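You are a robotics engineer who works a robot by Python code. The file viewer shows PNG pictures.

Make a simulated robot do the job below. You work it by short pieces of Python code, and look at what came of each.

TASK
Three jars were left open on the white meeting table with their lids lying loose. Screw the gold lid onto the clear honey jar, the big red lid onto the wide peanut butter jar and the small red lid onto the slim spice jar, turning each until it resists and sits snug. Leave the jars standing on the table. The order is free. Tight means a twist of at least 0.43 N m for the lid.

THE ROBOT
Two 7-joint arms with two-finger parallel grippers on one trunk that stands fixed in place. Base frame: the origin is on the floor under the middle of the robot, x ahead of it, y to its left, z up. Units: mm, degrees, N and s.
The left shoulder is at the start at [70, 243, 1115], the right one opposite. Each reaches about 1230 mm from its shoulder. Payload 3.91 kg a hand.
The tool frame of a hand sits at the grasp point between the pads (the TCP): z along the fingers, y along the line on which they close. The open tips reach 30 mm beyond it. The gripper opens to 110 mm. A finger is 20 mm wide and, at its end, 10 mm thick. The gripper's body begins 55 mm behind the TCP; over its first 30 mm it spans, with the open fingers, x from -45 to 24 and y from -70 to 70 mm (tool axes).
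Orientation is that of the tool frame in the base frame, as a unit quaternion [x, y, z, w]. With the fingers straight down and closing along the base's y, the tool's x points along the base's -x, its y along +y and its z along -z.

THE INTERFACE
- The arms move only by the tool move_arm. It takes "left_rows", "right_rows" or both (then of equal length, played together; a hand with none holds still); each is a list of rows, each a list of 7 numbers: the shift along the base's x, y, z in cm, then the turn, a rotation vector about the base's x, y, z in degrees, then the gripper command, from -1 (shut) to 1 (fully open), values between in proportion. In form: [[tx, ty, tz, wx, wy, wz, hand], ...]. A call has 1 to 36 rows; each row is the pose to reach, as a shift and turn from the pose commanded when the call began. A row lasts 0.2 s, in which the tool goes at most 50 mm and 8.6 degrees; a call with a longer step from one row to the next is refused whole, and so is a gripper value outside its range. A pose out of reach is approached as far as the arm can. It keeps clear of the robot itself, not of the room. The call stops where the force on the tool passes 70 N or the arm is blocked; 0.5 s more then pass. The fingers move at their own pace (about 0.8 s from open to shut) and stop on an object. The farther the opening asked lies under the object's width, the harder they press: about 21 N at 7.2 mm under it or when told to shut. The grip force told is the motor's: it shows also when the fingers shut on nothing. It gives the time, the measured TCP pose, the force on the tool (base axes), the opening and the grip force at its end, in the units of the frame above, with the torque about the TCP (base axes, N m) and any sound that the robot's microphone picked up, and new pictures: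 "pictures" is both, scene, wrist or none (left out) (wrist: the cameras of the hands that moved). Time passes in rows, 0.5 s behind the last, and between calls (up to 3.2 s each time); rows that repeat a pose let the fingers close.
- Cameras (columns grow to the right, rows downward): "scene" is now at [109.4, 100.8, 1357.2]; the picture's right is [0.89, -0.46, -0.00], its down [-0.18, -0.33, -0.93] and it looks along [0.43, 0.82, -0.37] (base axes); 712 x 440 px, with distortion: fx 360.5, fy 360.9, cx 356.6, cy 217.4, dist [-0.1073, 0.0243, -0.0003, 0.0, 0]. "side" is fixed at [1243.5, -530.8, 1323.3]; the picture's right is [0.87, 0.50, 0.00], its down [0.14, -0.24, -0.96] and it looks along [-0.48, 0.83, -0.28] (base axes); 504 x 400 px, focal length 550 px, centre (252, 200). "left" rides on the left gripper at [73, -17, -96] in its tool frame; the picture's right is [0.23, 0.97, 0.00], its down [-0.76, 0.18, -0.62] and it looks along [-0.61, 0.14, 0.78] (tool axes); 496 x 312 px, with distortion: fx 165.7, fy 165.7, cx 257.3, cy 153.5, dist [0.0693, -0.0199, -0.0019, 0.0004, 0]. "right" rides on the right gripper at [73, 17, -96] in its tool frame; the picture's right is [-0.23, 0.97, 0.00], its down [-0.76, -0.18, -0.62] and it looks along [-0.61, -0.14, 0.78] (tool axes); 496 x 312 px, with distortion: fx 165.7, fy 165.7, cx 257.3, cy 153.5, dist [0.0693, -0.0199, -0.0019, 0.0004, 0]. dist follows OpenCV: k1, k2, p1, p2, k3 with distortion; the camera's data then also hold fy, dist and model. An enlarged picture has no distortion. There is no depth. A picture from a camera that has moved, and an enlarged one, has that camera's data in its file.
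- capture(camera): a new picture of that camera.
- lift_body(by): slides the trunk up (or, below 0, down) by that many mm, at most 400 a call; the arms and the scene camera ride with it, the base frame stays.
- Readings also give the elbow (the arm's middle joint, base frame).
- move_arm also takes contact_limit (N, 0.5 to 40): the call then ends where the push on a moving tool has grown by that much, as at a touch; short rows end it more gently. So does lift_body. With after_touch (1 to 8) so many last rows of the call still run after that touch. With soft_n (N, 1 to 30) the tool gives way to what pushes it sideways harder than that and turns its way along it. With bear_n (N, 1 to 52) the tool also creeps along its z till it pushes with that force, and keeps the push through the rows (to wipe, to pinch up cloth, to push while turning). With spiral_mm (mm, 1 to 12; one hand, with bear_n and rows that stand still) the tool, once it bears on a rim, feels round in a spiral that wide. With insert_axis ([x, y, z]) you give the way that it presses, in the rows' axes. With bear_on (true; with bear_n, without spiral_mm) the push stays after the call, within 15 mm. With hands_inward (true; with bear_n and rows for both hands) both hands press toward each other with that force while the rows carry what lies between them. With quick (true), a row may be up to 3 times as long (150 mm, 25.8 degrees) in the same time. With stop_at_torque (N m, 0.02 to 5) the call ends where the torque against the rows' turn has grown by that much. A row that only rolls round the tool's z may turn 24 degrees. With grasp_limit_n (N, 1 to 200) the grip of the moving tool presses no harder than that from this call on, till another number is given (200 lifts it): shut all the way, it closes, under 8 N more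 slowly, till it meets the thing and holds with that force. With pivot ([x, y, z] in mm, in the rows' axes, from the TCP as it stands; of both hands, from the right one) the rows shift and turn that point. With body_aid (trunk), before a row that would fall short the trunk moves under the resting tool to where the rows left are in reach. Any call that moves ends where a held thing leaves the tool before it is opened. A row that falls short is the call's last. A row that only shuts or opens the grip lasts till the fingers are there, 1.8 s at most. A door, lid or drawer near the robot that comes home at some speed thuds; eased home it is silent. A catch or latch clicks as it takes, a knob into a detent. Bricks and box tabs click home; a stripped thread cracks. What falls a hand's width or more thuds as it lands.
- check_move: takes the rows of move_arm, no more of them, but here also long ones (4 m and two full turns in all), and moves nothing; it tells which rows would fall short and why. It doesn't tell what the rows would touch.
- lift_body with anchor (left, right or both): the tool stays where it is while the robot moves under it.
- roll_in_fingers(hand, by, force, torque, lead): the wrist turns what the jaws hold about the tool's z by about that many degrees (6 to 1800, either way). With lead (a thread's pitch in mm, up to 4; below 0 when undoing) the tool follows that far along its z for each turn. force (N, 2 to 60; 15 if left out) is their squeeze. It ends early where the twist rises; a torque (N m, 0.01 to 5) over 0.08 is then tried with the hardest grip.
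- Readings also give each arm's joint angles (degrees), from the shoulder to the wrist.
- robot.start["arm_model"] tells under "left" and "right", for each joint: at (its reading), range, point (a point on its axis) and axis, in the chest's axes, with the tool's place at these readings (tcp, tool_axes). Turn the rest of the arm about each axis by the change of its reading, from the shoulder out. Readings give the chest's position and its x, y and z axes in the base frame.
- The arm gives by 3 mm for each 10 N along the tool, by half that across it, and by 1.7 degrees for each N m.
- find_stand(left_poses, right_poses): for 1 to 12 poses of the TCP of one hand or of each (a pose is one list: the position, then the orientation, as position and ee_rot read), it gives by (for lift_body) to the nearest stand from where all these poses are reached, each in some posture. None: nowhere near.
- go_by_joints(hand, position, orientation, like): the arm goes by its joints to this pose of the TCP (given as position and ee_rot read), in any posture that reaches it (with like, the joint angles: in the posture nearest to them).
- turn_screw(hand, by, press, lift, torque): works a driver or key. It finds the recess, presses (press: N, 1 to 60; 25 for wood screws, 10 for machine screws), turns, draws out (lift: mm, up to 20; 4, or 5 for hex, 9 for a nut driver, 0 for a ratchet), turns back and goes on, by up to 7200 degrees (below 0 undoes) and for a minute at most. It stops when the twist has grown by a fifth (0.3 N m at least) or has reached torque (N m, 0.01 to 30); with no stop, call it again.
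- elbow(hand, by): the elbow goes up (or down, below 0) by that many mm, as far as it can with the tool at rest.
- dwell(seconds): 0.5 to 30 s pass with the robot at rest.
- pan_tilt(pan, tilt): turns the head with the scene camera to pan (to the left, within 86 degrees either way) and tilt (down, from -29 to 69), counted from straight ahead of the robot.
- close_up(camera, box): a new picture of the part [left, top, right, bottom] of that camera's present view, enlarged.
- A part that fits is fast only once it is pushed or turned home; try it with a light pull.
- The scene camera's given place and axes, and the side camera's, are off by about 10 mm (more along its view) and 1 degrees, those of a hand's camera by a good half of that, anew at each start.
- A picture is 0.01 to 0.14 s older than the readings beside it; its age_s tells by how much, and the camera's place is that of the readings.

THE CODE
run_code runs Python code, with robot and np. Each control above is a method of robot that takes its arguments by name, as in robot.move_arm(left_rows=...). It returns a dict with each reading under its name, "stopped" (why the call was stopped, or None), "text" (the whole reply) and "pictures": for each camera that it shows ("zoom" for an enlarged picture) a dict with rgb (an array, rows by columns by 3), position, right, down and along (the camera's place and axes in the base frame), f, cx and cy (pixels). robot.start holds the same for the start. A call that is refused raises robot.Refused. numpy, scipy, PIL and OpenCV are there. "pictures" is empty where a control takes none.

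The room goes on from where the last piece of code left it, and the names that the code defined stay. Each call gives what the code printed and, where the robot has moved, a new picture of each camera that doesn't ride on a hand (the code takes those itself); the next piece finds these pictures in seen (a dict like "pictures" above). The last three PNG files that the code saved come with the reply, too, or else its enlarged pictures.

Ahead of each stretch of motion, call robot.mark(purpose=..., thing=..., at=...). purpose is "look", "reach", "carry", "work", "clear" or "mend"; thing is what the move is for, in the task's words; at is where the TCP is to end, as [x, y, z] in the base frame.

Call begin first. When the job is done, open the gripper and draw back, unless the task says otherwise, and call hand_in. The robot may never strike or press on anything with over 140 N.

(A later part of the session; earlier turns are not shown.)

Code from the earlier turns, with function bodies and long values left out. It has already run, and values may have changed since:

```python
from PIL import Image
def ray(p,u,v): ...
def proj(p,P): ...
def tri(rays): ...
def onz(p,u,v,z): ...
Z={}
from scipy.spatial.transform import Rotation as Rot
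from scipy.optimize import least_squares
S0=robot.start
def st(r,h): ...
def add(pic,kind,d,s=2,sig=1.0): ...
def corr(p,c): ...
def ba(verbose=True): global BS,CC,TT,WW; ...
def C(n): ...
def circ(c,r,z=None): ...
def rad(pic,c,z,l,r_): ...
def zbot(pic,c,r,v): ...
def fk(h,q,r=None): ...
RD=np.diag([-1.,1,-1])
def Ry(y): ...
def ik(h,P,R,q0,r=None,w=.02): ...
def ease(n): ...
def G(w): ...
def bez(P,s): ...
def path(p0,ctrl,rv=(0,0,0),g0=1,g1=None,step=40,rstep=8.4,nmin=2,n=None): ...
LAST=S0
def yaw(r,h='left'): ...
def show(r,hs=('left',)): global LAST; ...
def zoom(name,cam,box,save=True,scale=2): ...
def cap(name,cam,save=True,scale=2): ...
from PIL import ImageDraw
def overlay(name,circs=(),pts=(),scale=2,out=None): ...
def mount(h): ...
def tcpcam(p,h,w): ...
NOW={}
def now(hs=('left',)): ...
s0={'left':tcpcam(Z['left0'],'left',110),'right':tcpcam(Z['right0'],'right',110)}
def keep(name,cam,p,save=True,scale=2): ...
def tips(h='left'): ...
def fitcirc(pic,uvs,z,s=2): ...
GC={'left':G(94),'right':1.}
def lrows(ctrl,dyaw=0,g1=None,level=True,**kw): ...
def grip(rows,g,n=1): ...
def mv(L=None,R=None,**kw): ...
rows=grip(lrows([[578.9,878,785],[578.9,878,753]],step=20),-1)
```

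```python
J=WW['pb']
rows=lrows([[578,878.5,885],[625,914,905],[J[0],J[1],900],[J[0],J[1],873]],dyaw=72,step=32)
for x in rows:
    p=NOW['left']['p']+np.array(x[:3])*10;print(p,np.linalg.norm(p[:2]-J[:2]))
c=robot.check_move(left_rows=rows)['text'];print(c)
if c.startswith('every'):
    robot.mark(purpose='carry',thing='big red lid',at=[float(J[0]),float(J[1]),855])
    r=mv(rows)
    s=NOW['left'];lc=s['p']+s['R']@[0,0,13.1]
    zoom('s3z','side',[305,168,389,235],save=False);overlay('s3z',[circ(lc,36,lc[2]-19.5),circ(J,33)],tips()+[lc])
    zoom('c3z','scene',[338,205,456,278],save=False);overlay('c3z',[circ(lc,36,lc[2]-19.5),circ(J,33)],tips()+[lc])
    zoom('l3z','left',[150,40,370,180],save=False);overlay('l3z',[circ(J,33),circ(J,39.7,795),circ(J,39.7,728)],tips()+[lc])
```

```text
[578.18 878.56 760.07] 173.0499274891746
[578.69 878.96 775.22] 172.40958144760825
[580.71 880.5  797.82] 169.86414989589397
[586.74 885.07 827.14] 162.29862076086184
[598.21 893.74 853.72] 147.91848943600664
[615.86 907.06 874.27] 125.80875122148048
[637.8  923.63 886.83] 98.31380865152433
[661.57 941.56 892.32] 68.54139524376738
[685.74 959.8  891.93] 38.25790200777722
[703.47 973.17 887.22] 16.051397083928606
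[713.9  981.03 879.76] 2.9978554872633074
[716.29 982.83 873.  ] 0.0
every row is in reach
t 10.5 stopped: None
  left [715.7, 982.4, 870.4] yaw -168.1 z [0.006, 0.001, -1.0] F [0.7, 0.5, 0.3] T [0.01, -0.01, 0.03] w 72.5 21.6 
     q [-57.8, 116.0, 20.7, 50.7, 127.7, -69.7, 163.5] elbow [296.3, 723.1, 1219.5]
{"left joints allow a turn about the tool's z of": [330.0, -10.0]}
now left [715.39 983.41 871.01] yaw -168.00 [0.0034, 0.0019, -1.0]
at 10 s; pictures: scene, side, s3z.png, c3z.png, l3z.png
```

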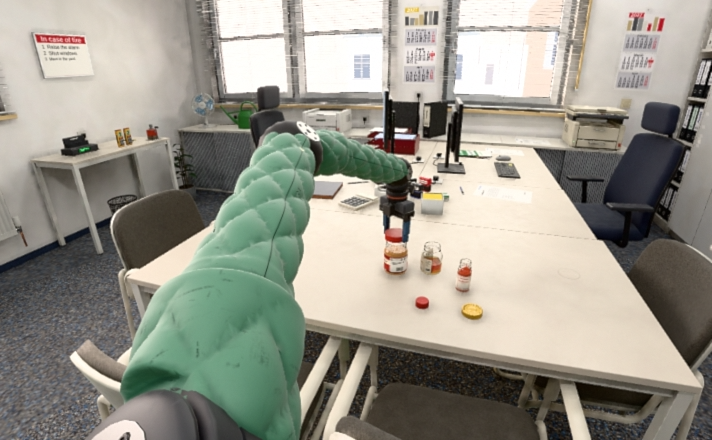

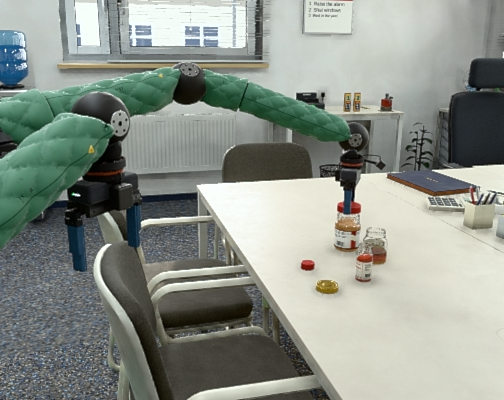

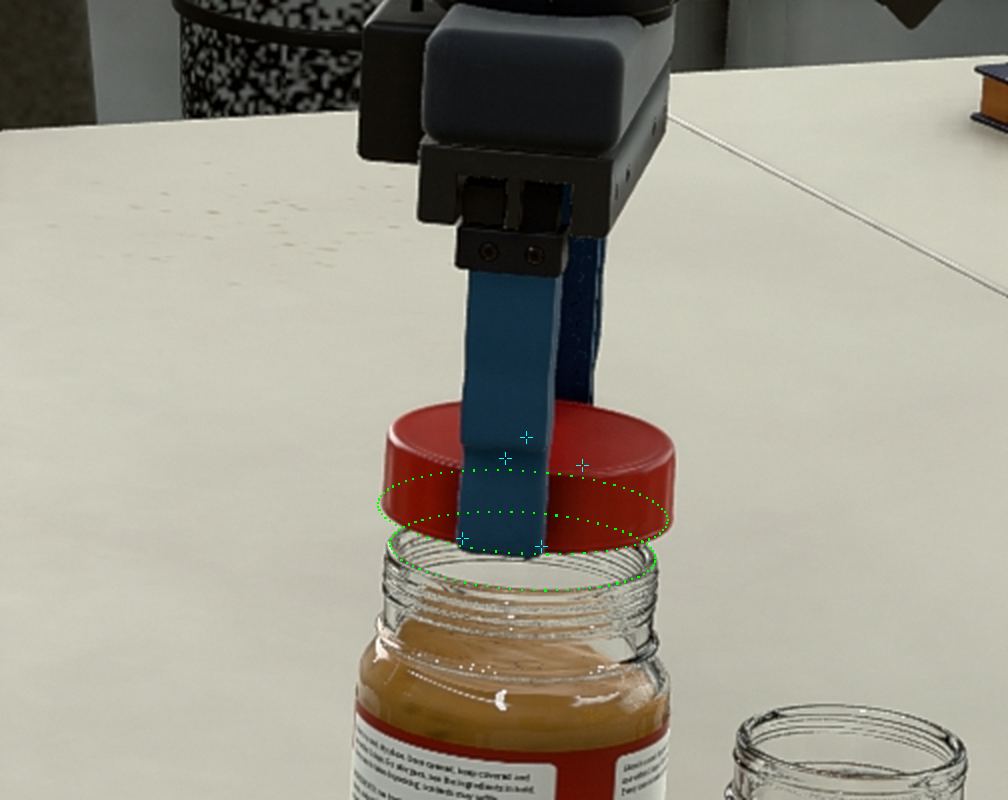

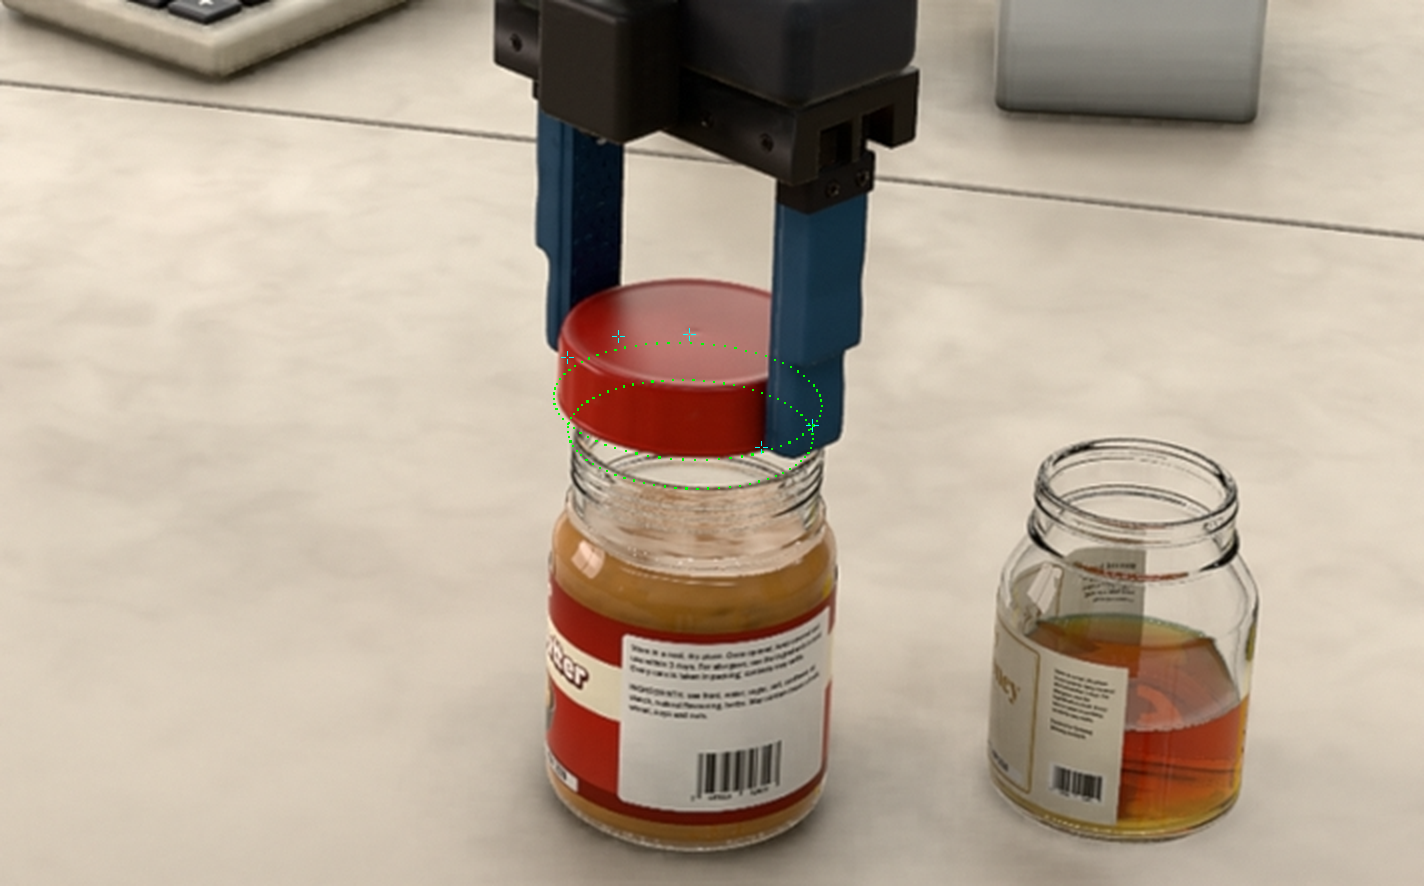

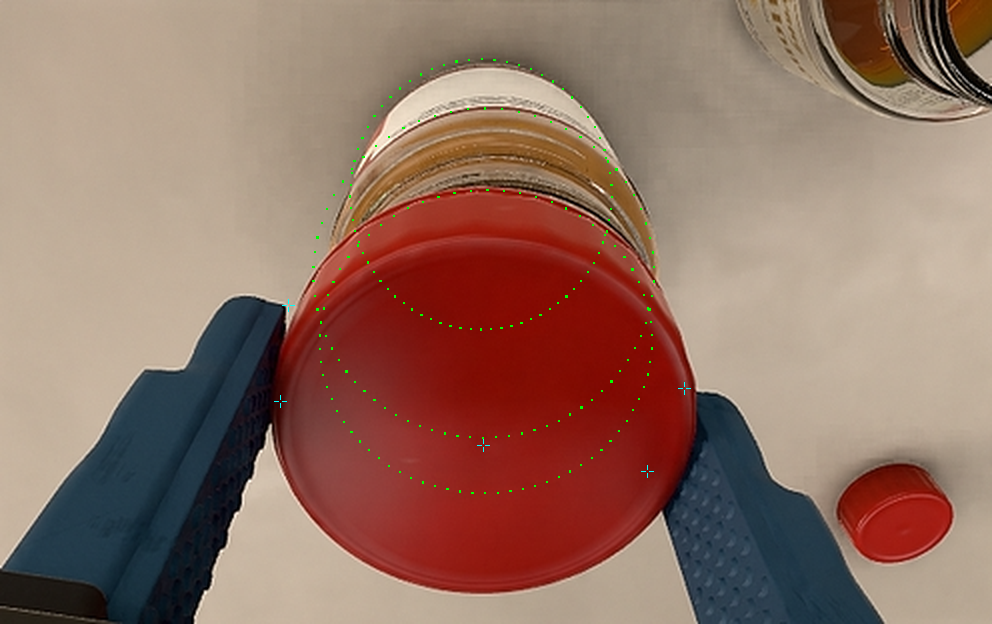

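```python
def crop(name,box,k=4,out=None):
    # box in 2x px; draws ticks in 2x px
    p=Z[name];im=Image.fromarray(p['rgb']).resize((int((box[2]-box[0])*k/2),int((box[3]-box[1])*k/2)),Image.BICUBIC,box=[b/2 for b in box]);d=ImageDraw.Draw(im)
    for u in range((box[0]+19)//20*20,box[2],20): x=(u-box[0])*k/2;d.line([x,0,x,8],fill=(0,0,255));d.text((x+2,8),str(u),fill=(0,0,255))
    for v in range((box[1]+19)//20*20,box[3],20): y=(v-box[1])*k/2;d.line([0,y,8,y],fill=(0,0,255));d.text((10,y-5),str(v),fill=(0,0,255))
    im.save((out or name+'_c')+'.png')
def silfit(obs,x0,fixr=None):
    # obs: (pic,u,v,side,ring) outline points on vertical cylinder walls, 2x px; side -1 left, +1 right
    rings=sorted({o[4] for o in obs});fixr=fixr or {}
    def f(x):
        res=[]
        for pic,u,v,sd,g in obs:
            o,d=ray(C(pic),u/2,v/2);n=np.array([d[1],-d[0]]);n/=np.linalg.norm(n)
            res.append(n@(o[:2]-x[:2])-sd*x[2+rings.index(g)])
        for g in fixr:res.append(3*(x[2+rings.index(g)]-fixr[g]))
        return res
    r=least_squares(f,np.r_[x0[:2],[30]*len(rings)]);return r.x,r.fun
def edges(name,v,u0,u1):
    a=Z[name]['rgb'].astype(float)[int(v/2)-1:int(v/2)+2,int(u0/2):int(u1/2)].mean(0)[:,1]
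    g=np.abs(np.diff(a));i=g.argmax();lo,hi=max(0,i-2),min(len(g),i+3)
    return 2*(int(u0/2)+1+(g[lo:hi]**2@np.arange(lo,hi))/(g[lo:hi]**2).sum())
o=[('s3z',edges('s3z',470,370,400),470,-1,0),('s3z',edges('s3z',490,660,690),490,1,0),('c3z',edges('c3z',378,545,575),378,-1,0)]
print(o,silfit(o,J))
crop('s3z',[340,380,700,720],6);crop('c3z',[520,260,880,600],6)
```

```text
[('s3z', np.float64(384.38148201457676), 470, -1, 0), ('s3z', np.float64(673.7851923807915), 490, 1, 0), ('c3z', np.float64(558.8919798618429), 378, -1, 0)] (array([716.67, 983.14,  35.89]), array([-0., -0., -0.]))
at 10 s; pictures: s3z_c.png, c3z_c.png
```

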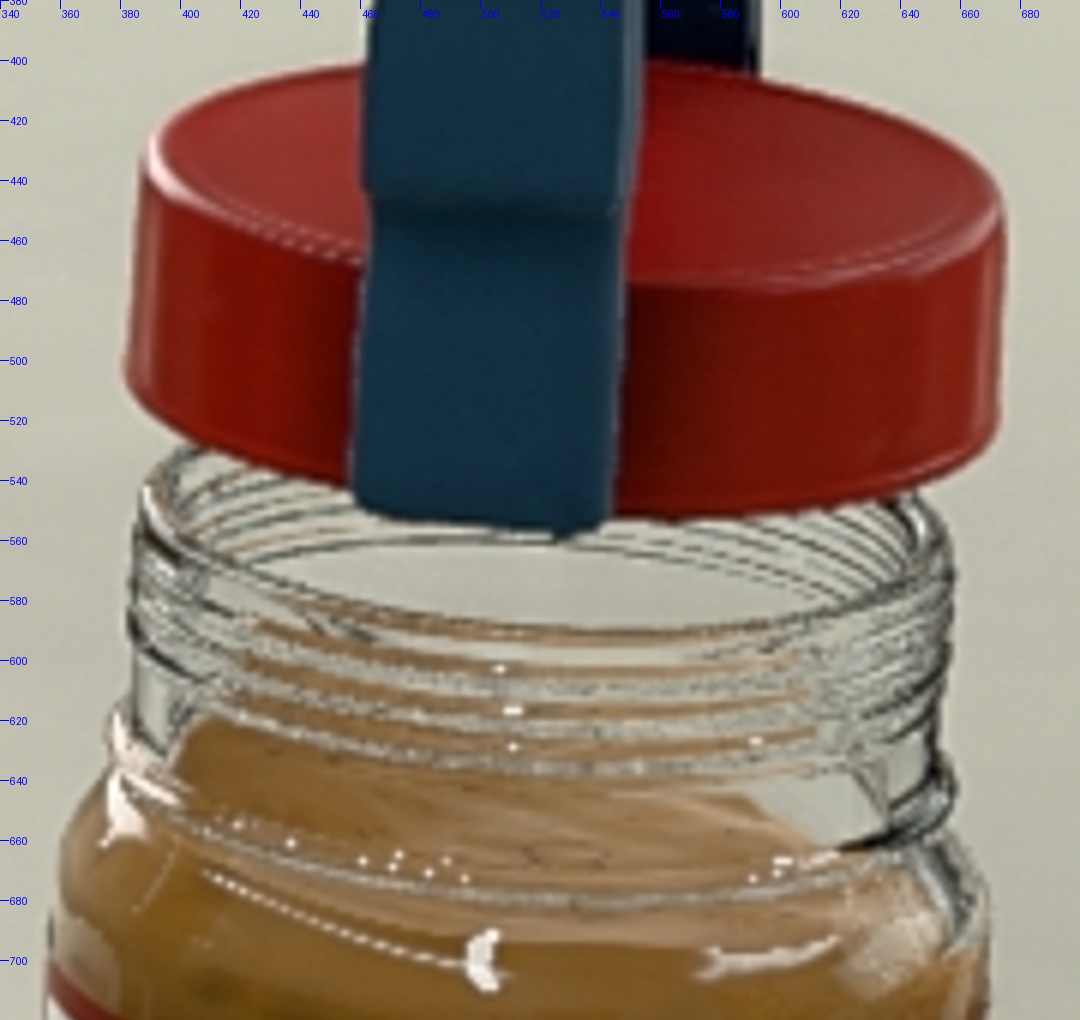

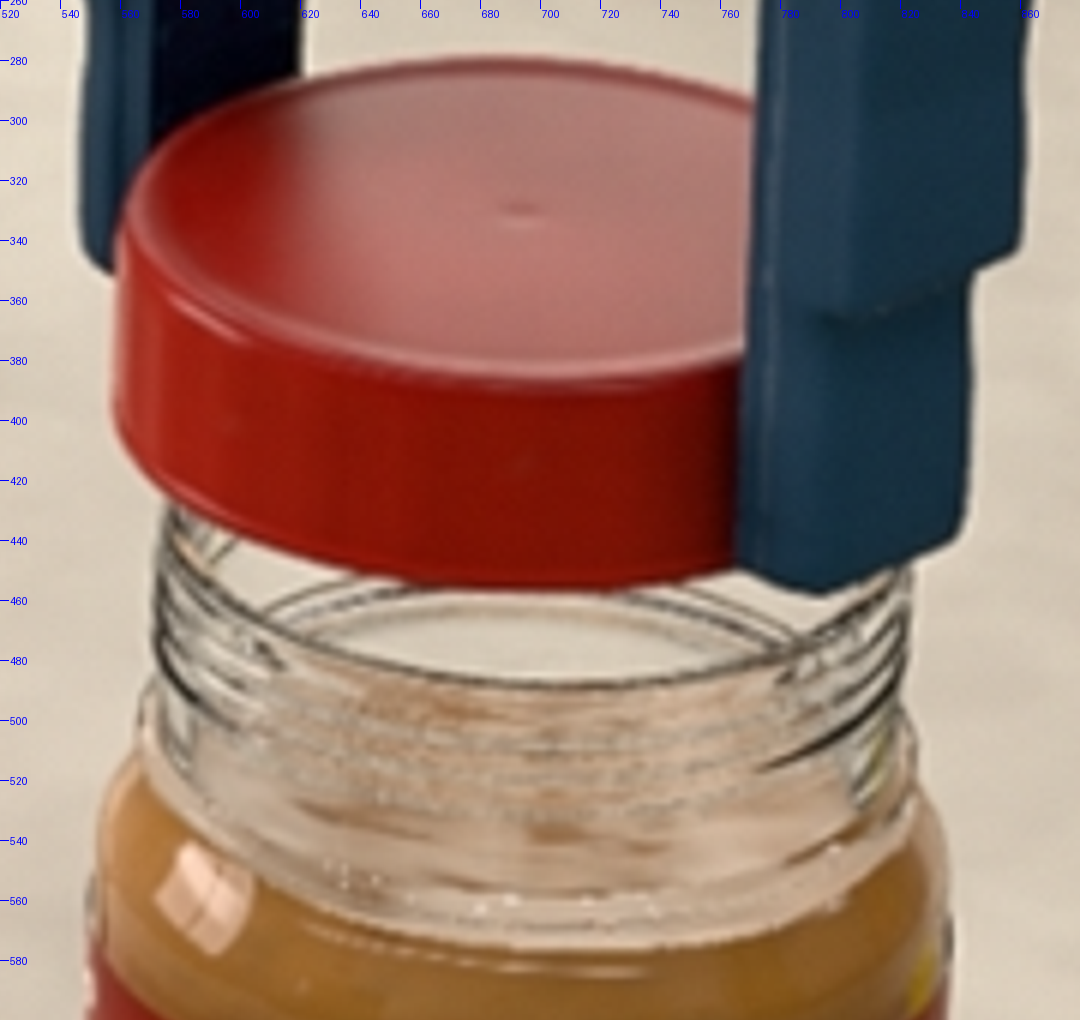

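```python
o=[('s3z',382.5,585,-1,0),('s3z',657,590,1,0),('s3z',375.5,626,-1,1),('s3z',659.5,643,1,1),('c3z',571,470,-1,0),('c3z',823,472,1,0),('c3z',565.5,502,-1,1),('c3z',825.5,513,1,1),('s3z',355,705,-1,2),('s3z',670,705,1,2),('c3z',548,575,-1,2),('c3z',837.5,578,1,2)]
print(silfit(o,J))
```

```text
(array([716.94, 980.25,  34.01,  35.31,  39.34]), array([-0.05,  0.02,  0.04,  0.21,  0.13,  0.06,  0.11, -0.05, -0.  , -0.22, -0.23, -0.02]))
at 10 s; pictures: none, as the robot has not moved
```

```python
p=NOW['left']['p'];T=p+[.3,-2.6,0]
robot.mark(purpose='carry',thing='big red lid',at=[float(T[0]),float(T[1]),852])
tv=np.degrees(np.cross(NOW['left']['R'][:,2],[0,0,-1]))*.7
rows=[[.03*min(1,k),-.26*min(1,k),-dz/10,float(tv[0]*min(1,k)),float(tv[1]*min(1,k)),0,-1] for k,dz in [(.7,3),(1,6),(1,9),(1,12),(1,14.5),(1,17),(1,19.5),(1,22),(1,24.5),(1,27)]]
r=mv(rows,contact_limit=5)
zoom('s4z','side',[305,190,389,257]);zoom('c4z','scene',[338,205,456,278]);
```

```text
t 13.1 stopped: stopped in row 10 (left hand): the force on the tool changed by as much as was asked; the commanded pose now lies on the row's line, as far along as the tool got
  left [717.6, 978.7, 847.9] yaw -168.1 z [0.003, 0.006, -1.0] F [1.0, 2.1, 0.1] T [0.12, 0.02, -0.01] w 72.5 21.4 
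     q [-60.0, 116.1, 21.2, 50.9, 128.1, -67.8, 163.7] elbow [304.9, 724.1, 1210.6]
{"left joints allow a turn about the tool's z of": [330.0, -10.0], 'stopped in row 10 (left hand)': "the force on the tool changed by as much as was asked; the commanded pose now lies on the row's line, as far along as the tool got"}
now left [716.75 978.47 847.16] yaw -168.10 [0.0015, 0.0044, -1.0]
at 13 s; pictures: scene, side, s4z.png, c4z.png
```

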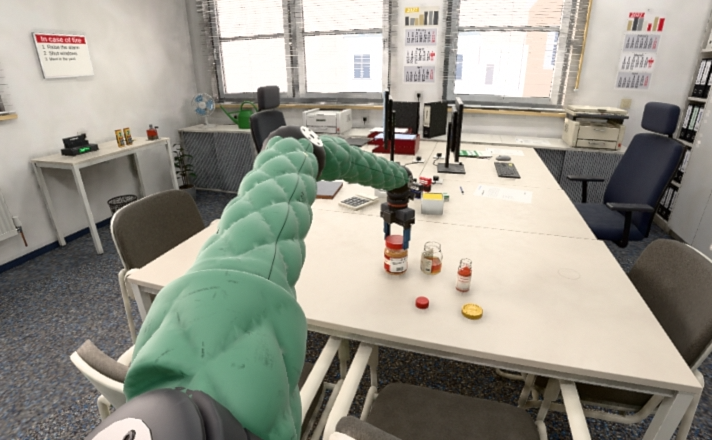

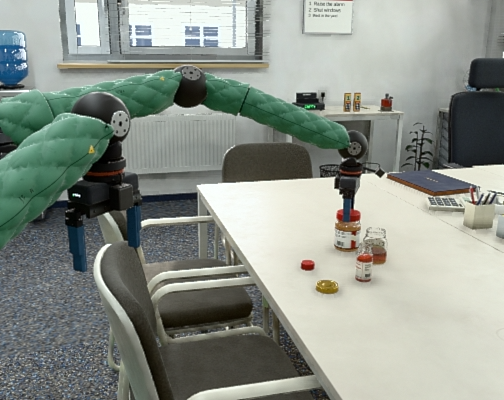

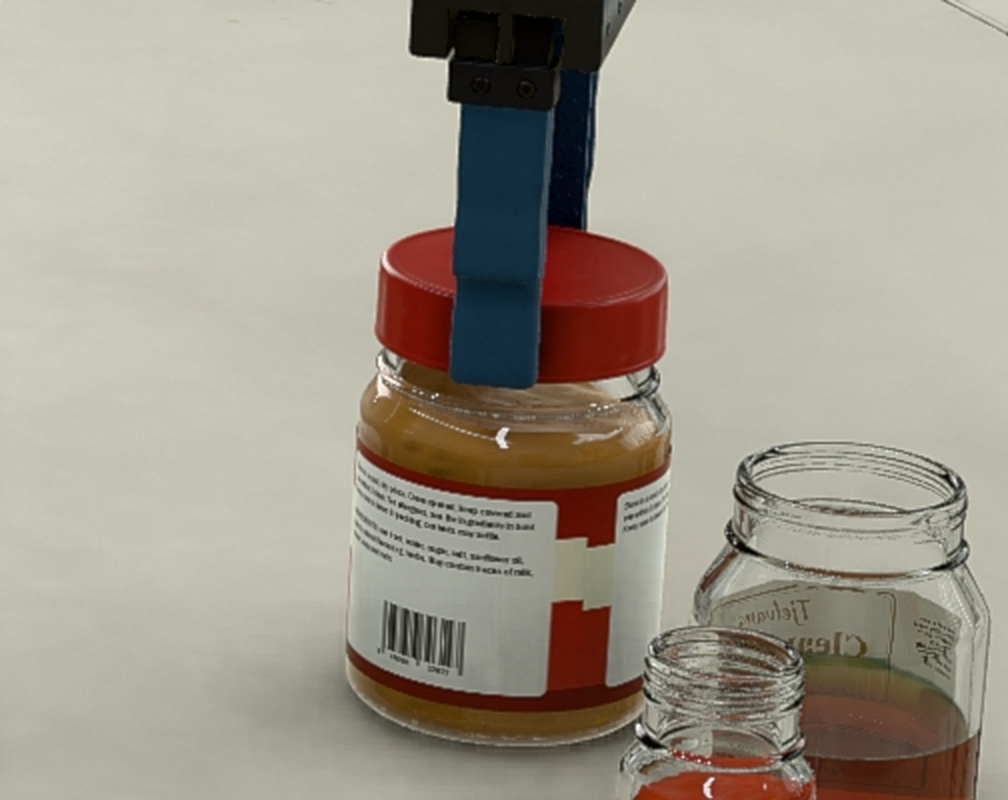

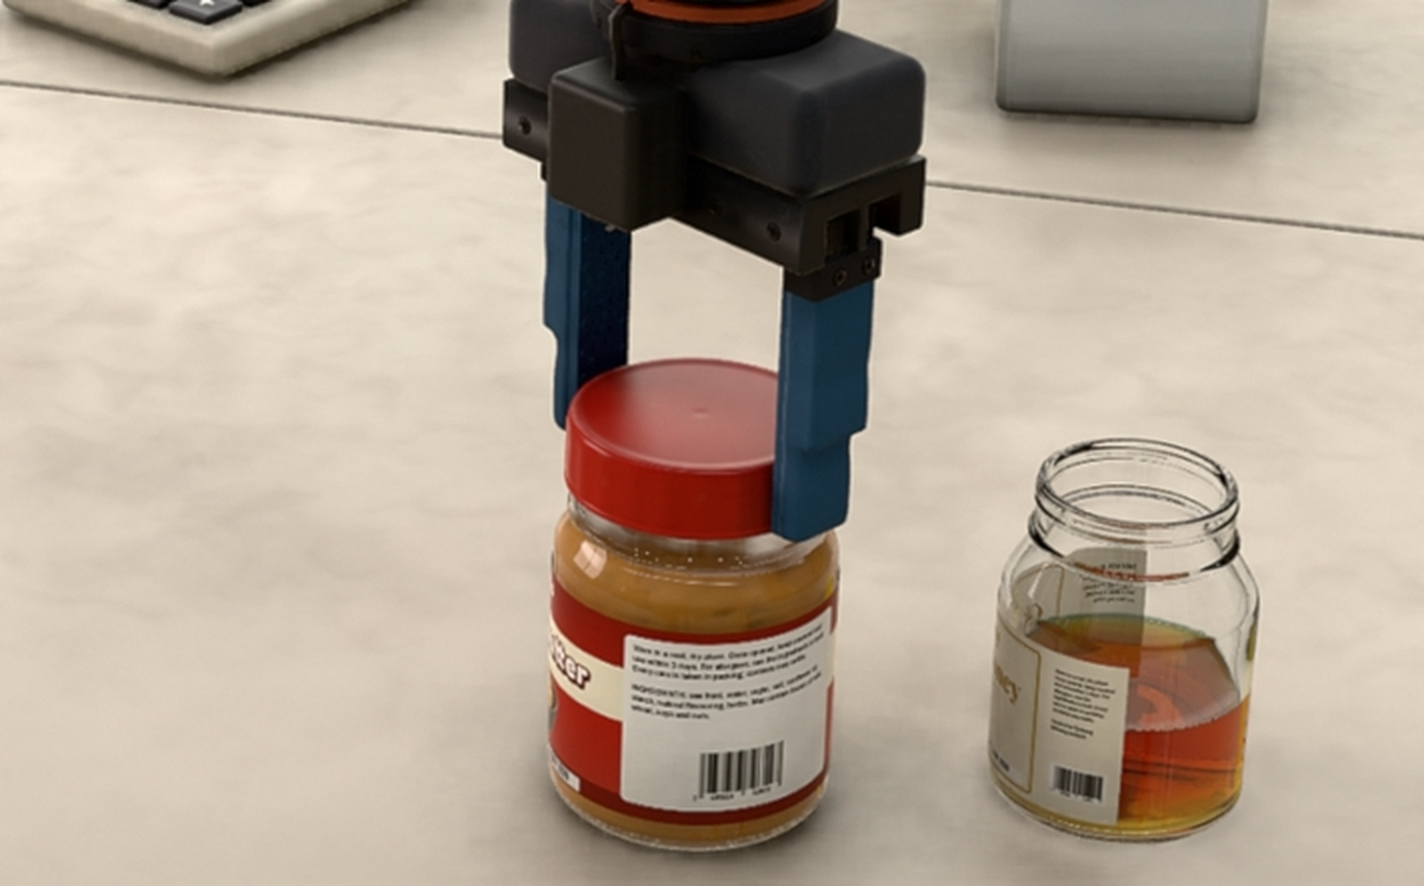

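```python
def turnrows(total,step,g=-1,shift=(0,0,0),lead=(.25,.5,.75)):
    a=[];s=0;i=0;sg=np.sign(total)
    while s<abs(total)-1e-6:
        s=min(abs(total),s+step*(lead[i] if i<len(lead) else 1));a.append(s);i+=1
    return [[shift[0]/10*min(1,(k+1)/3),shift[1]/10*min(1,(k+1)/3),shift[2]/10*min(1,(k+1)/3),0,0,float(sg*x),g] for k,x in enumerate(a)]
robot.mark(purpose='work',thing='big red lid',at=[716.7,979,844])
r=mv(turnrows(-250,20,shift=(0,.6,0)),bear_n=15,stop_at_torque=0.25)
zoom('s5z','side',[305,190,389,257]);zoom('c5z','scene',[338,205,456,278]);
```

```text
t 16.9 stopped: None
  left [719.3, 978.4, 844.2] yaw -57.6 z [-0.002, -0.004, -1.0] F [2.5, -1.6, 13.1] T [-0.17, 0.2, 0.17] w 72.5 21.0 
     q [-64.9, 113.9, 31.6, 49.6, 121.9, -71.0, -84.7] elbow [300.8, 728.2, 1183.7]
{"left joints allow a turn about the tool's z of": [80.0, -270.0]}
now left [718.23 978.4  844.83] yaw -57.64 [-0.0019, -0.0045, -1.0]
at 17 s; pictures: scene, side, s5z.png, c5z.png
```

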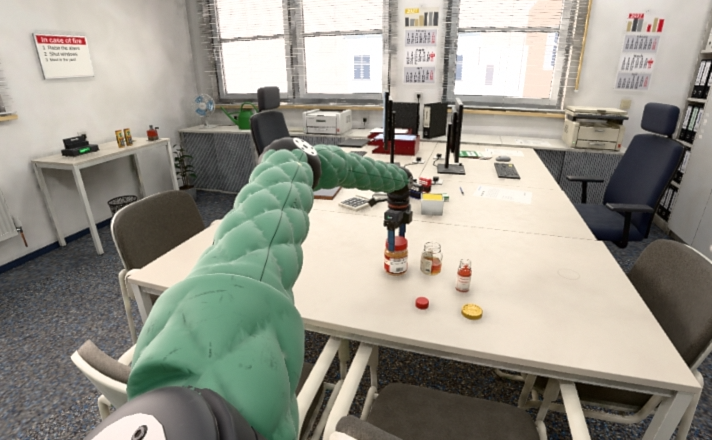

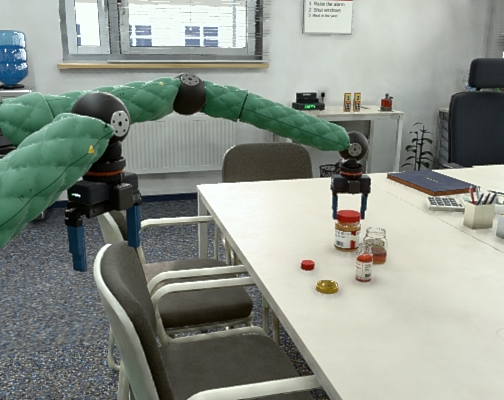

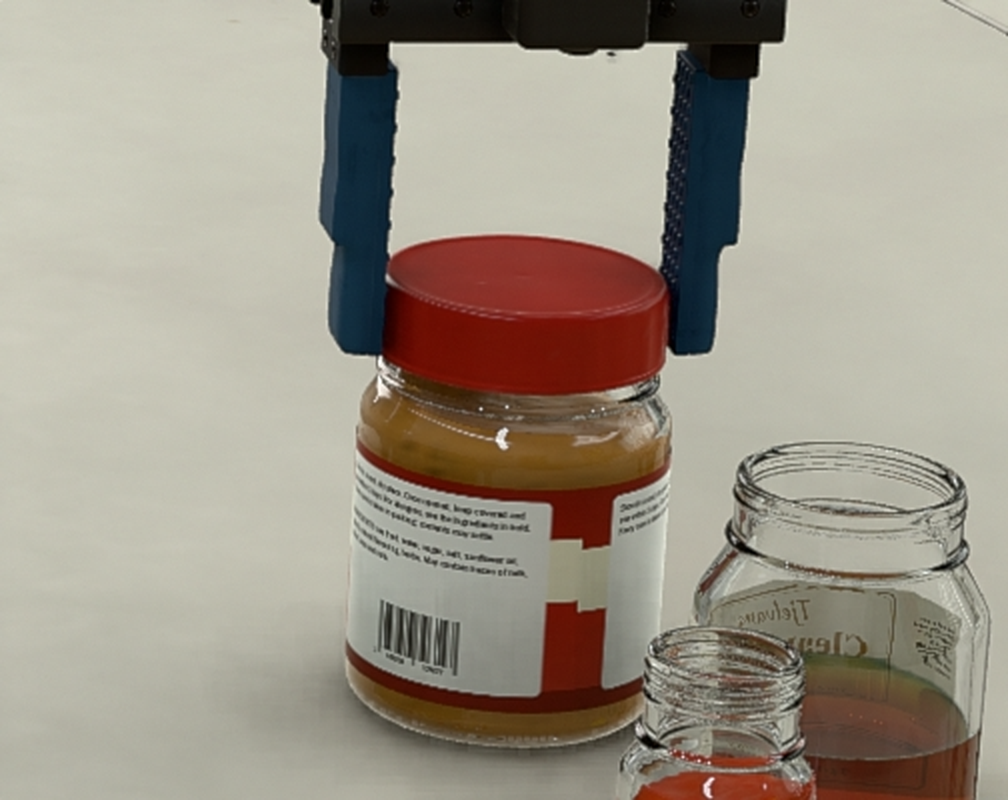

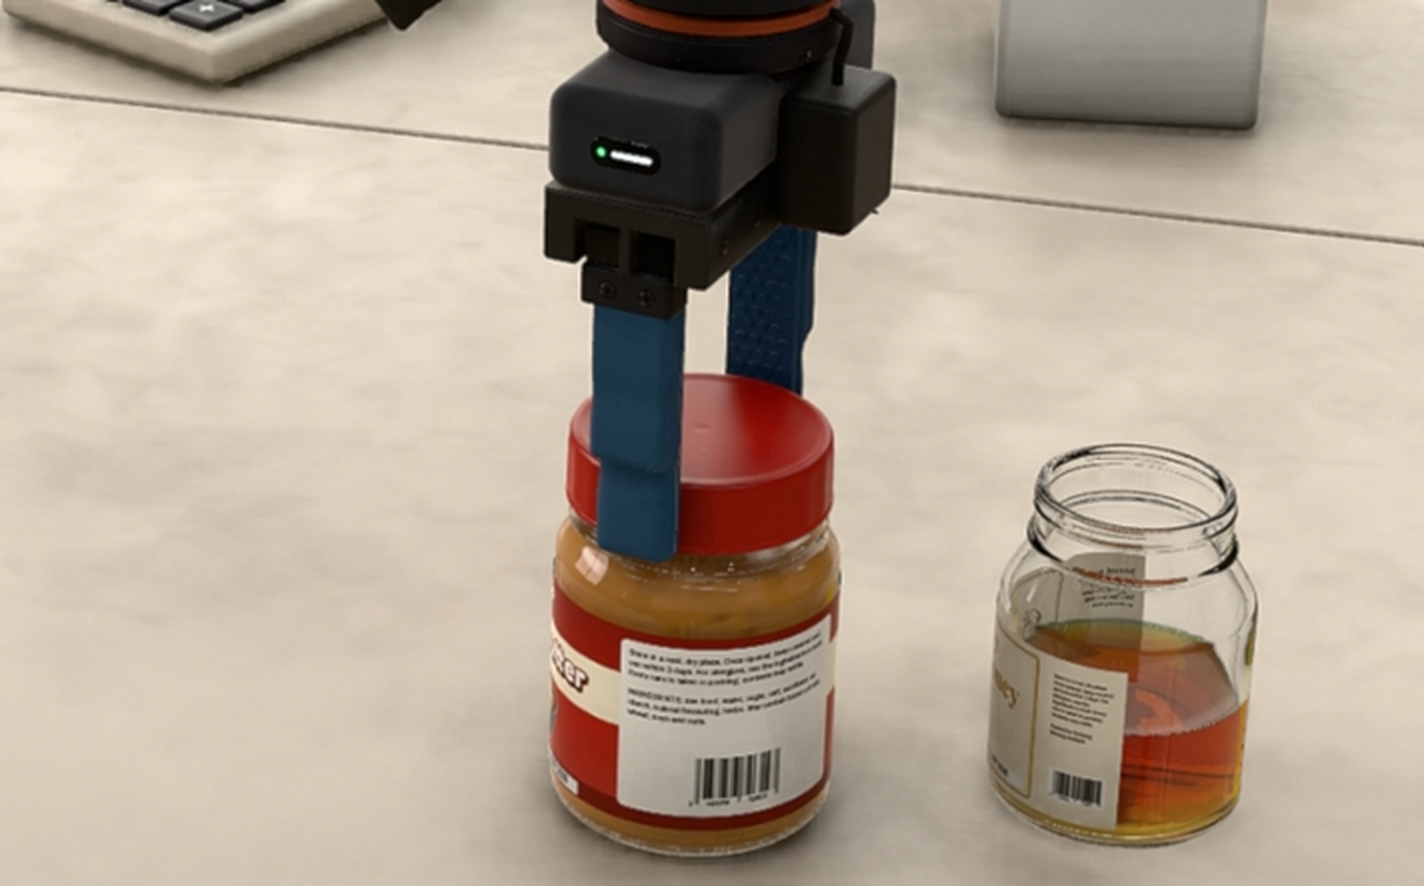

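```python
r=mv(turnrows(-76,12,shift=(0,0,0),lead=(.3,.6)),bear_n=9,stop_at_torque=0.2)
print(r['text'][:600])
zoom('s6z','side',[305,190,389,257]);
```

```text
t 18.9 stopped: None
  left [717.0, 978.8, 844.5] yaw -133.9 z [-0.006, -0.002, -1.0] F [1.0, 1.9, 8.0] T [0.06, 0.02, 0.14] w 72.5 20.8 
     q [-64.6, 114.0, 31.2, 49.7, 121.9, -70.9, -161.1] elbow [299.0, 730.3, 1187.9]
{"left joints allow a turn about the tool's z of": [10.0, -340.0]}
now left [717.77 979.73 845.42] yaw -134.06 [-0.0054, -0.0033, -1.0]
time: 18.9
left_position: [717.0, 978.8, 844.5]
left_ee_rot: [0.92, 0.391, -0.003, 0.0]
left_wrist_force: [1.0, 1.9, 8.0]
left_wrist_torque: [0.06, 0.02, 0.14]
left_width: 72.5
left_finger_force: 20.8
left_joint angles: [-64.6, 114.0, 31.2, 49.7, 121.9, -70.9, -161.1]
left_elbow: [299.0, 730.3, 1187.9]
right_position: [636.8, 67.9, 1019.1]
right_ee_rot: [0.0, 1.0, 0.0, -0.001]
right_wrist_force: [0.4, -0.6, -0.3]
right_wrist_torque: [0.03, -0.01, -0.05]
right_width: 110.3
right_finger_force: 0.1
right_joint angles: [75.7, 19.0, -62.8, 112.1, 84.7, -115.5, 88.5]
right_elbow: [579.4, -387.3, 100
at 19 s; pictures: scene, side, s6z.png
```

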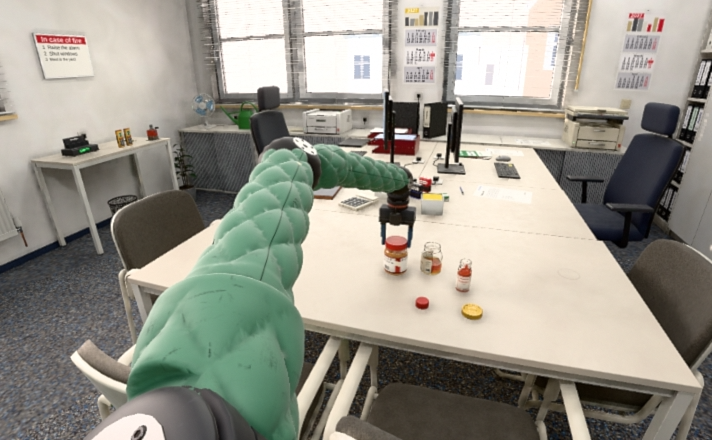

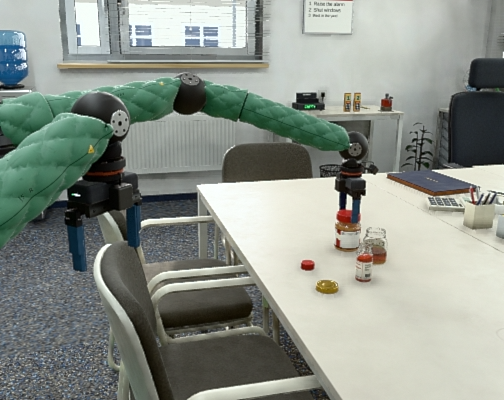

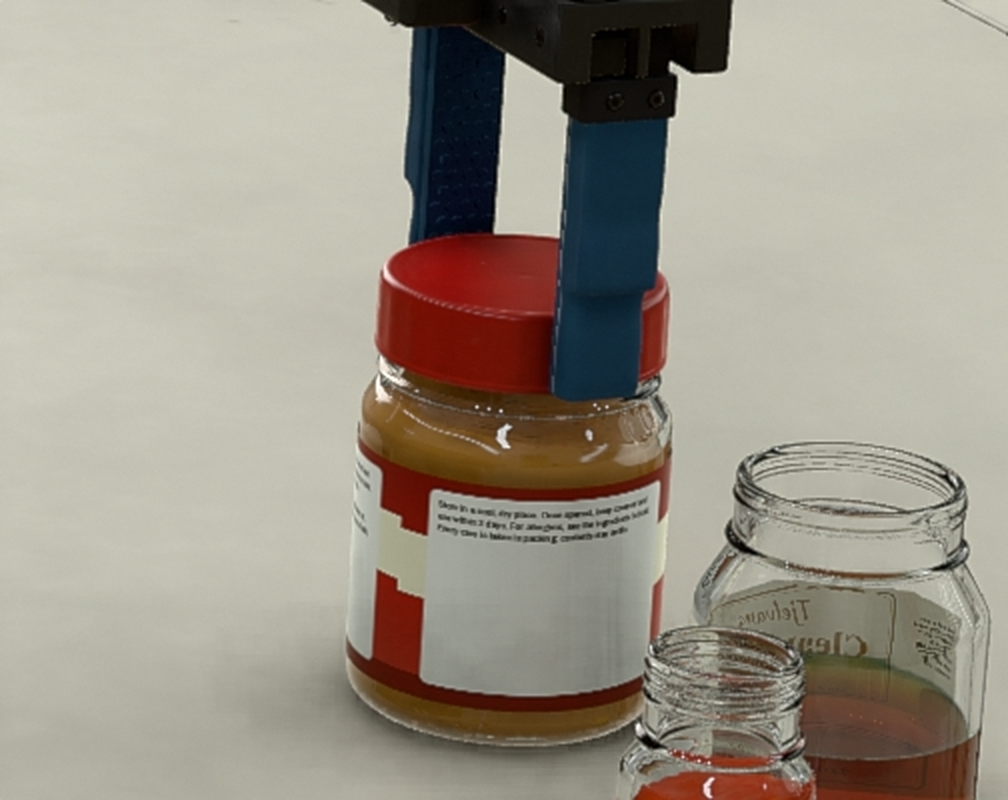

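```python
now(('left','right'))
def Rr(az,t):
    a,t=np.radians([az,t]);h=np.array([np.cos(a),np.sin(a),0]);z=h*np.cos(t)-[0,0,np.sin(t)];x=-h*np.sin(t)-[0,0,np.cos(t)]
    return np.stack([x,np.cross(z,x),z],1)
ST=np.array([830,540,825.])
for az in (90,80,60,45):
    RT=Rr(az,10);PT=ST-15*RT[:,2]
    s=NOW['right'];rv=np.degrees(Rot.from_matrix(RT@s['R'].T).as_rotvec())
    rows=path(s['p'],[PT-180*RT[:,2]+[0,0,120],PT],rv=rv)
    q=np.array(LAST['right_joint angles']);print(az,len(rows),robot.check_move(right_rows=rows)['text'])
    for i,x in enumerate(rows):
        q,e=ik('right',s['p']+10*np.array(x[:3]),Rot.from_rotvec(np.radians(x[3:6])).as_matrix()@s['R'],q)
        if i%4==0 or i==len(rows)-1:print('  ',q,round(e,1),fk('right',q)[2][3],fk('right',q)[2][5])
```

```text
now left [717.77 979.73 845.42] yaw -134.06 [-0.0054, -0.0033, -1.0]
now right [ 637.12   68.21 1018.8 ] yaw -0.02 [-0.0008, -0.0032, -1.0]
90 17 every row is in reach
   [  75.48   18.12  -63.37  110.11   82.64 -114.09   85.59] 0.0 [ 581.25 -378.53  999.68] [ 639.14   73.15 1207.61]
   [ 72.41  12.26 -63.52 103.19  66.34 -96.07  62.42] 0.0 [ 585.01 -324.23  968.97] [ 668.77  124.86 1173.66]
   [ 63.69   3.42 -60.52  90.77  55.06 -69.67  31.76] 0.0 [ 563.26 -241.92  891.3 ] [ 722.71  190.51 1086.71]
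   [ 52.72 -11.06 -50.61  68.84  65.53 -48.   -20.53] 0.0 [ 501.76 -110.03  815.68] [789.92 274.2  956.88]
   [ 50.53 -24.16 -37.8   44.91  85.42 -49.36 -70.8 ] 0.0 [461.9    0.2  829.98] [829.97 338.11 860.71]
80 17 every row is in reach
   [  75.52   18.07  -63.45  110.18   82.61 -114.17   85.85] 0.0 [ 581.44 -378.08  999.98] [ 638.11   73.91 1207.57]
   [ 73.19  11.89 -64.88 104.29  65.09 -97.07  65.98] 0.0 [ 587.29 -320.41  975.05] [ 654.11  134.33 1173.39]
   [ 65.33   3.79 -64.16  93.54  49.62 -70.66  40.97] 0.0 [ 568.66 -244.26  903.62] [ 692.37  204.88 1086.84]
   [ 53.8   -8.5  -57.03  73.99  52.88 -42.62  -2.07] 0.0 [ 509.38 -131.2   818.21] [751.66 284.13 957.54]
   [ 47.68 -21.55 -43.23  52.78  77.49 -38.   -57.91] 0.0 [452.75 -19.61 802.7 ] [794.9  341.18 860.71]
60 17 every row is in reach
   [  75.6    17.97  -63.59  110.34   82.59 -114.33   86.41] 0.0 [ 581.83 -377.11 1000.58] [ 635.93   75.47 1207.56]
   [ 74.95  10.77 -67.58 106.15  63.38 -99.68  73.27] 0.0 [ 592.46 -309.21  989.13] [ 624.71  154.92 1173.9 ]
   [ 70.11   2.97 -71.78  97.19  41.44 -75.75  58.8 ] 0.0 [ 583.05 -234.74  941.59] [ 635.3   240.84 1088.88]
   [ 61.47  -5.61 -72.64  80.04  23.98 -43.25  43.02] 0.0 [ 544.62 -153.79  869.35] [681.39 319.21 959.7 ]
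   [ 56.85 -13.14 -71.22  61.56  23.2  -16.66  26.19] 0.0 [510.33 -84.73 841.5 ] [728.98 365.18 860.66]
45 17 every row is in reach
   [  75.67   17.9   -63.68  110.45   82.6  -114.45   86.82] 0.0 [ 582.11 -376.44 1001.05] [ 634.46   76.54 1207.61]
   [  76.39    9.69  -69.42  107.05   62.81 -101.98   78.53] 0.0 [ 596.4  -298.69 1000.92] [ 605.25  170.49 1175.26]
   [ 74.41   0.96 -77.08  98.14  38.49 -81.54  70.63] 0.0 [ 593.18 -214.74  977.6 ] [ 598.27  272.56 1092.07]
   [ 70.06  -7.11 -84.55  81.05  13.23 -53.43  69.61] 0.0 [ 570.9  -138.33  936.89] [636.84 357.27 962.12]
   [ 67.38 -13.44 -89.66  63.3  -11.15 -32.75  83.24] 0.0 [547.18 -80.13 916.25] [687.19 397.26 860.63]
at 19 s; pictures: scene, side
```

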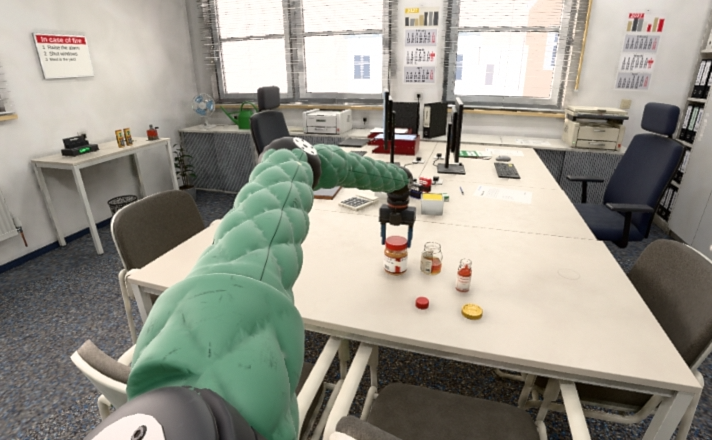

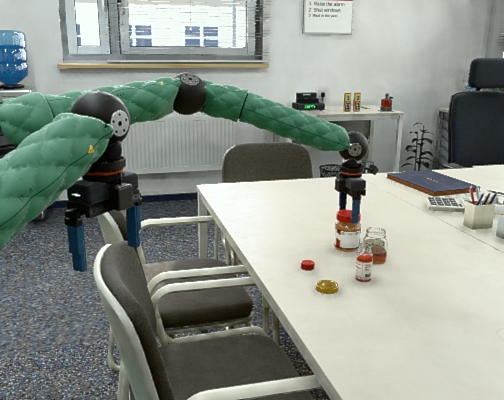

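```python
HOME={'pb':NOW['left']['p'].copy()}
p=NOW['left']['p']
robot.mark(purpose='carry',thing='peanut butter jar',at=[830,540,987])
r=mv(lrows([p+[-1,-3,30]],dyaw=6,step=14))
zoom('s7z','side',[300,180,395,255]);
```

```text
t 20.0 stopped: None
  left [715.9, 975.5, 871.7] yaw -128.3 z [0.002, 0.001, -1.0] F [0.7, -0.2, -5.3] T [0.02, 0.01, 0.02] w 72.5 21.1 
     q [-58.6, 114.0, 26.5, 52.0, 122.0, -71.5, -154.4] elbow [284.9, 730.2, 1208.7]
{"left joints allow a turn about the tool's z of": [10.0, -340.0]}
now left [715.6  976.34 871.33] yaw -128.33 [-0.0013, 0.0002, -1.0]
at 20 s; pictures: scene, side, s7z.png
```

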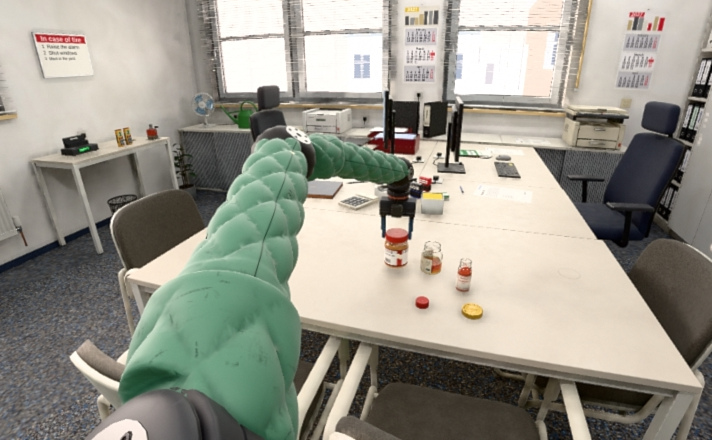

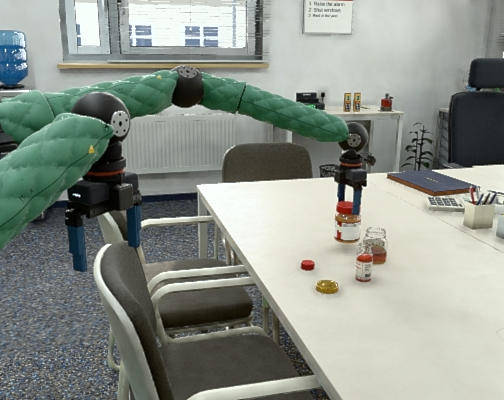

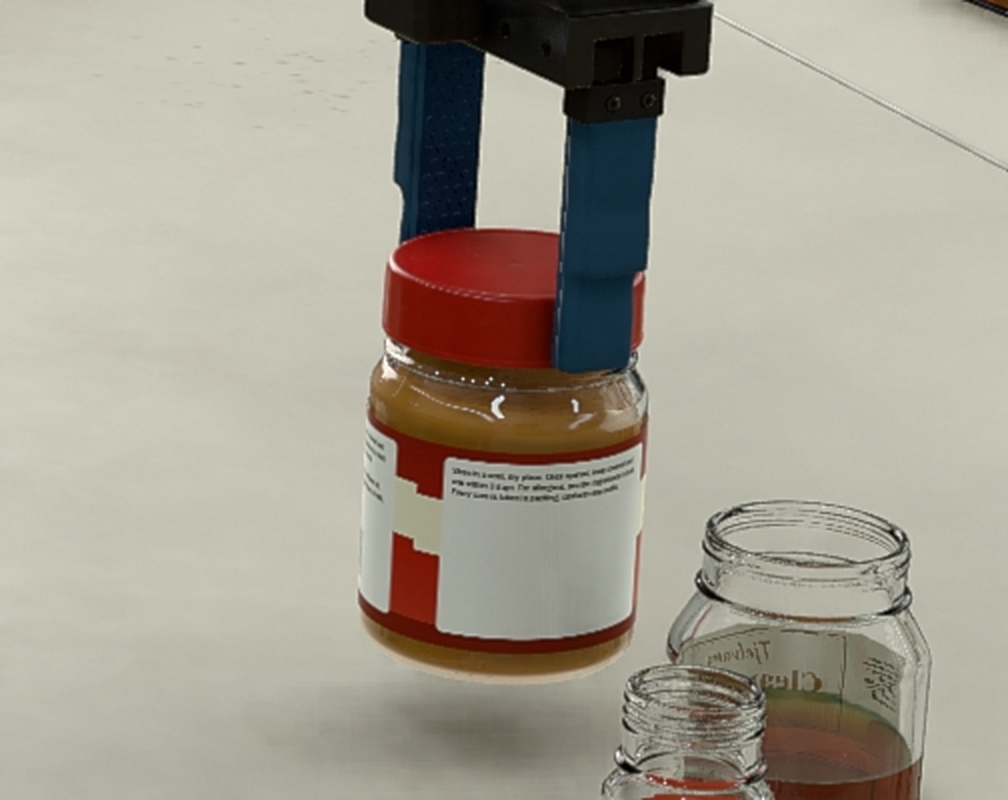

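```python
ST=np.array([830,540,900.]);RT=Rr(62,10);PT=ST-15*RT[:,2]
def rrows(ctrl,R=None,g1=None,**kw):
    s=NOW['right'];rv=np.degrees(Rot.from_matrix(R@s['R'].T).as_rotvec()) if R is not None else np.zeros(3)
    return path(s['p'],ctrl,rv=rv,g0=GC['right'],g1=g1,**kw)
PRE=PT-85*RT[:,2]+[0,0,20]
Rw=rrows([PRE-110*RT[:,2]+[0,0,45],PRE],RT,n=18)
Lw=lrows([[712,955,985],[750,800,992],[830,540,987]],dyaw=85,n=18)
for x in Lw[:9]:
    p=NOW['left']['p']+np.array(x[:3])*10;print(p,p[2]-125,np.linalg.norm(p[:2]-WW['honey'][:2]),np.linalg.norm(p[:2]-WW['spice'][:2]))
c=robot.check_move(left_rows=Lw,right_rows=Rw)['text'];print(c)
if c.startswith('every'):
    r=mv(Lw,Rw);cap('r8','right')
```

```text
[715.41 974.54 879.45] 754.4479074172012 117.87343696744088 225.29367947684707
[715.49 969.26 895.22] 770.2160710585288 115.57403384972187 220.81871470725522
[716.92 956.93 916.8 ] 791.7968486840534 109.8227694326009 209.79549658538554
[721.17 933.41 939.79] 814.786017386271 100.67671210424025 188.32273330529904
[727.35 905.07 955.98] 830.9788038154179 95.5712033961516 162.6238254421524
[734.65 874.55 967.03] 842.0290188217448 99.11044161402101 135.96467542933797
[742.62 843.14 974.58] 849.577801485635 111.88838413194868 110.74004673273706
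[751.01 811.35 979.75] 854.7452021376588 131.68013340758418 89.71109516148097
[759.7  779.41 983.25] 858.2488422974138 155.9756658992831 77.1396654683895
every row is in reach
t 25.0 stopped: None
  left [832.0, 539.7, 987.6] yaw -43.1 z [-0.008, 0.007, -1.0] F [-0.1, 0.4, -6.9] T [0.01, -0.03, 0.01] w 72.5 20.4 
     q [-43.3, 134.7, 21.9, 86.7, 125.4, -65.5, -28.7] elbow [363.0, 618.5, 1376.6]
  right [781.7, 453.1, 939.9] yaw 61.0 z [0.465, 0.868, -0.174] F [0.1, 0.8, 0.2] T [0.03, -0.01, 0.03] w 110.3 0.1 
     q [69.2, -0.2, -80.0, 84.8, 18.4, -26.1, 49.9] elbow [579.1, -206.3, 929.0]
{"left joints allow a turn about the tool's z of": [150.0, -210.0], "right joints allow a turn about the tool's z of": [100.0, -200.0]}
now left [830.04 540.58 988.37] yaw -43.28 [-0.0045, 0.0062, -1.0]
now right [782.71 452.33 938.48] yaw 61.51 [0.464, 0.8687, -0.1735]
at 25 s; pictures: scene, side, r8.png
```

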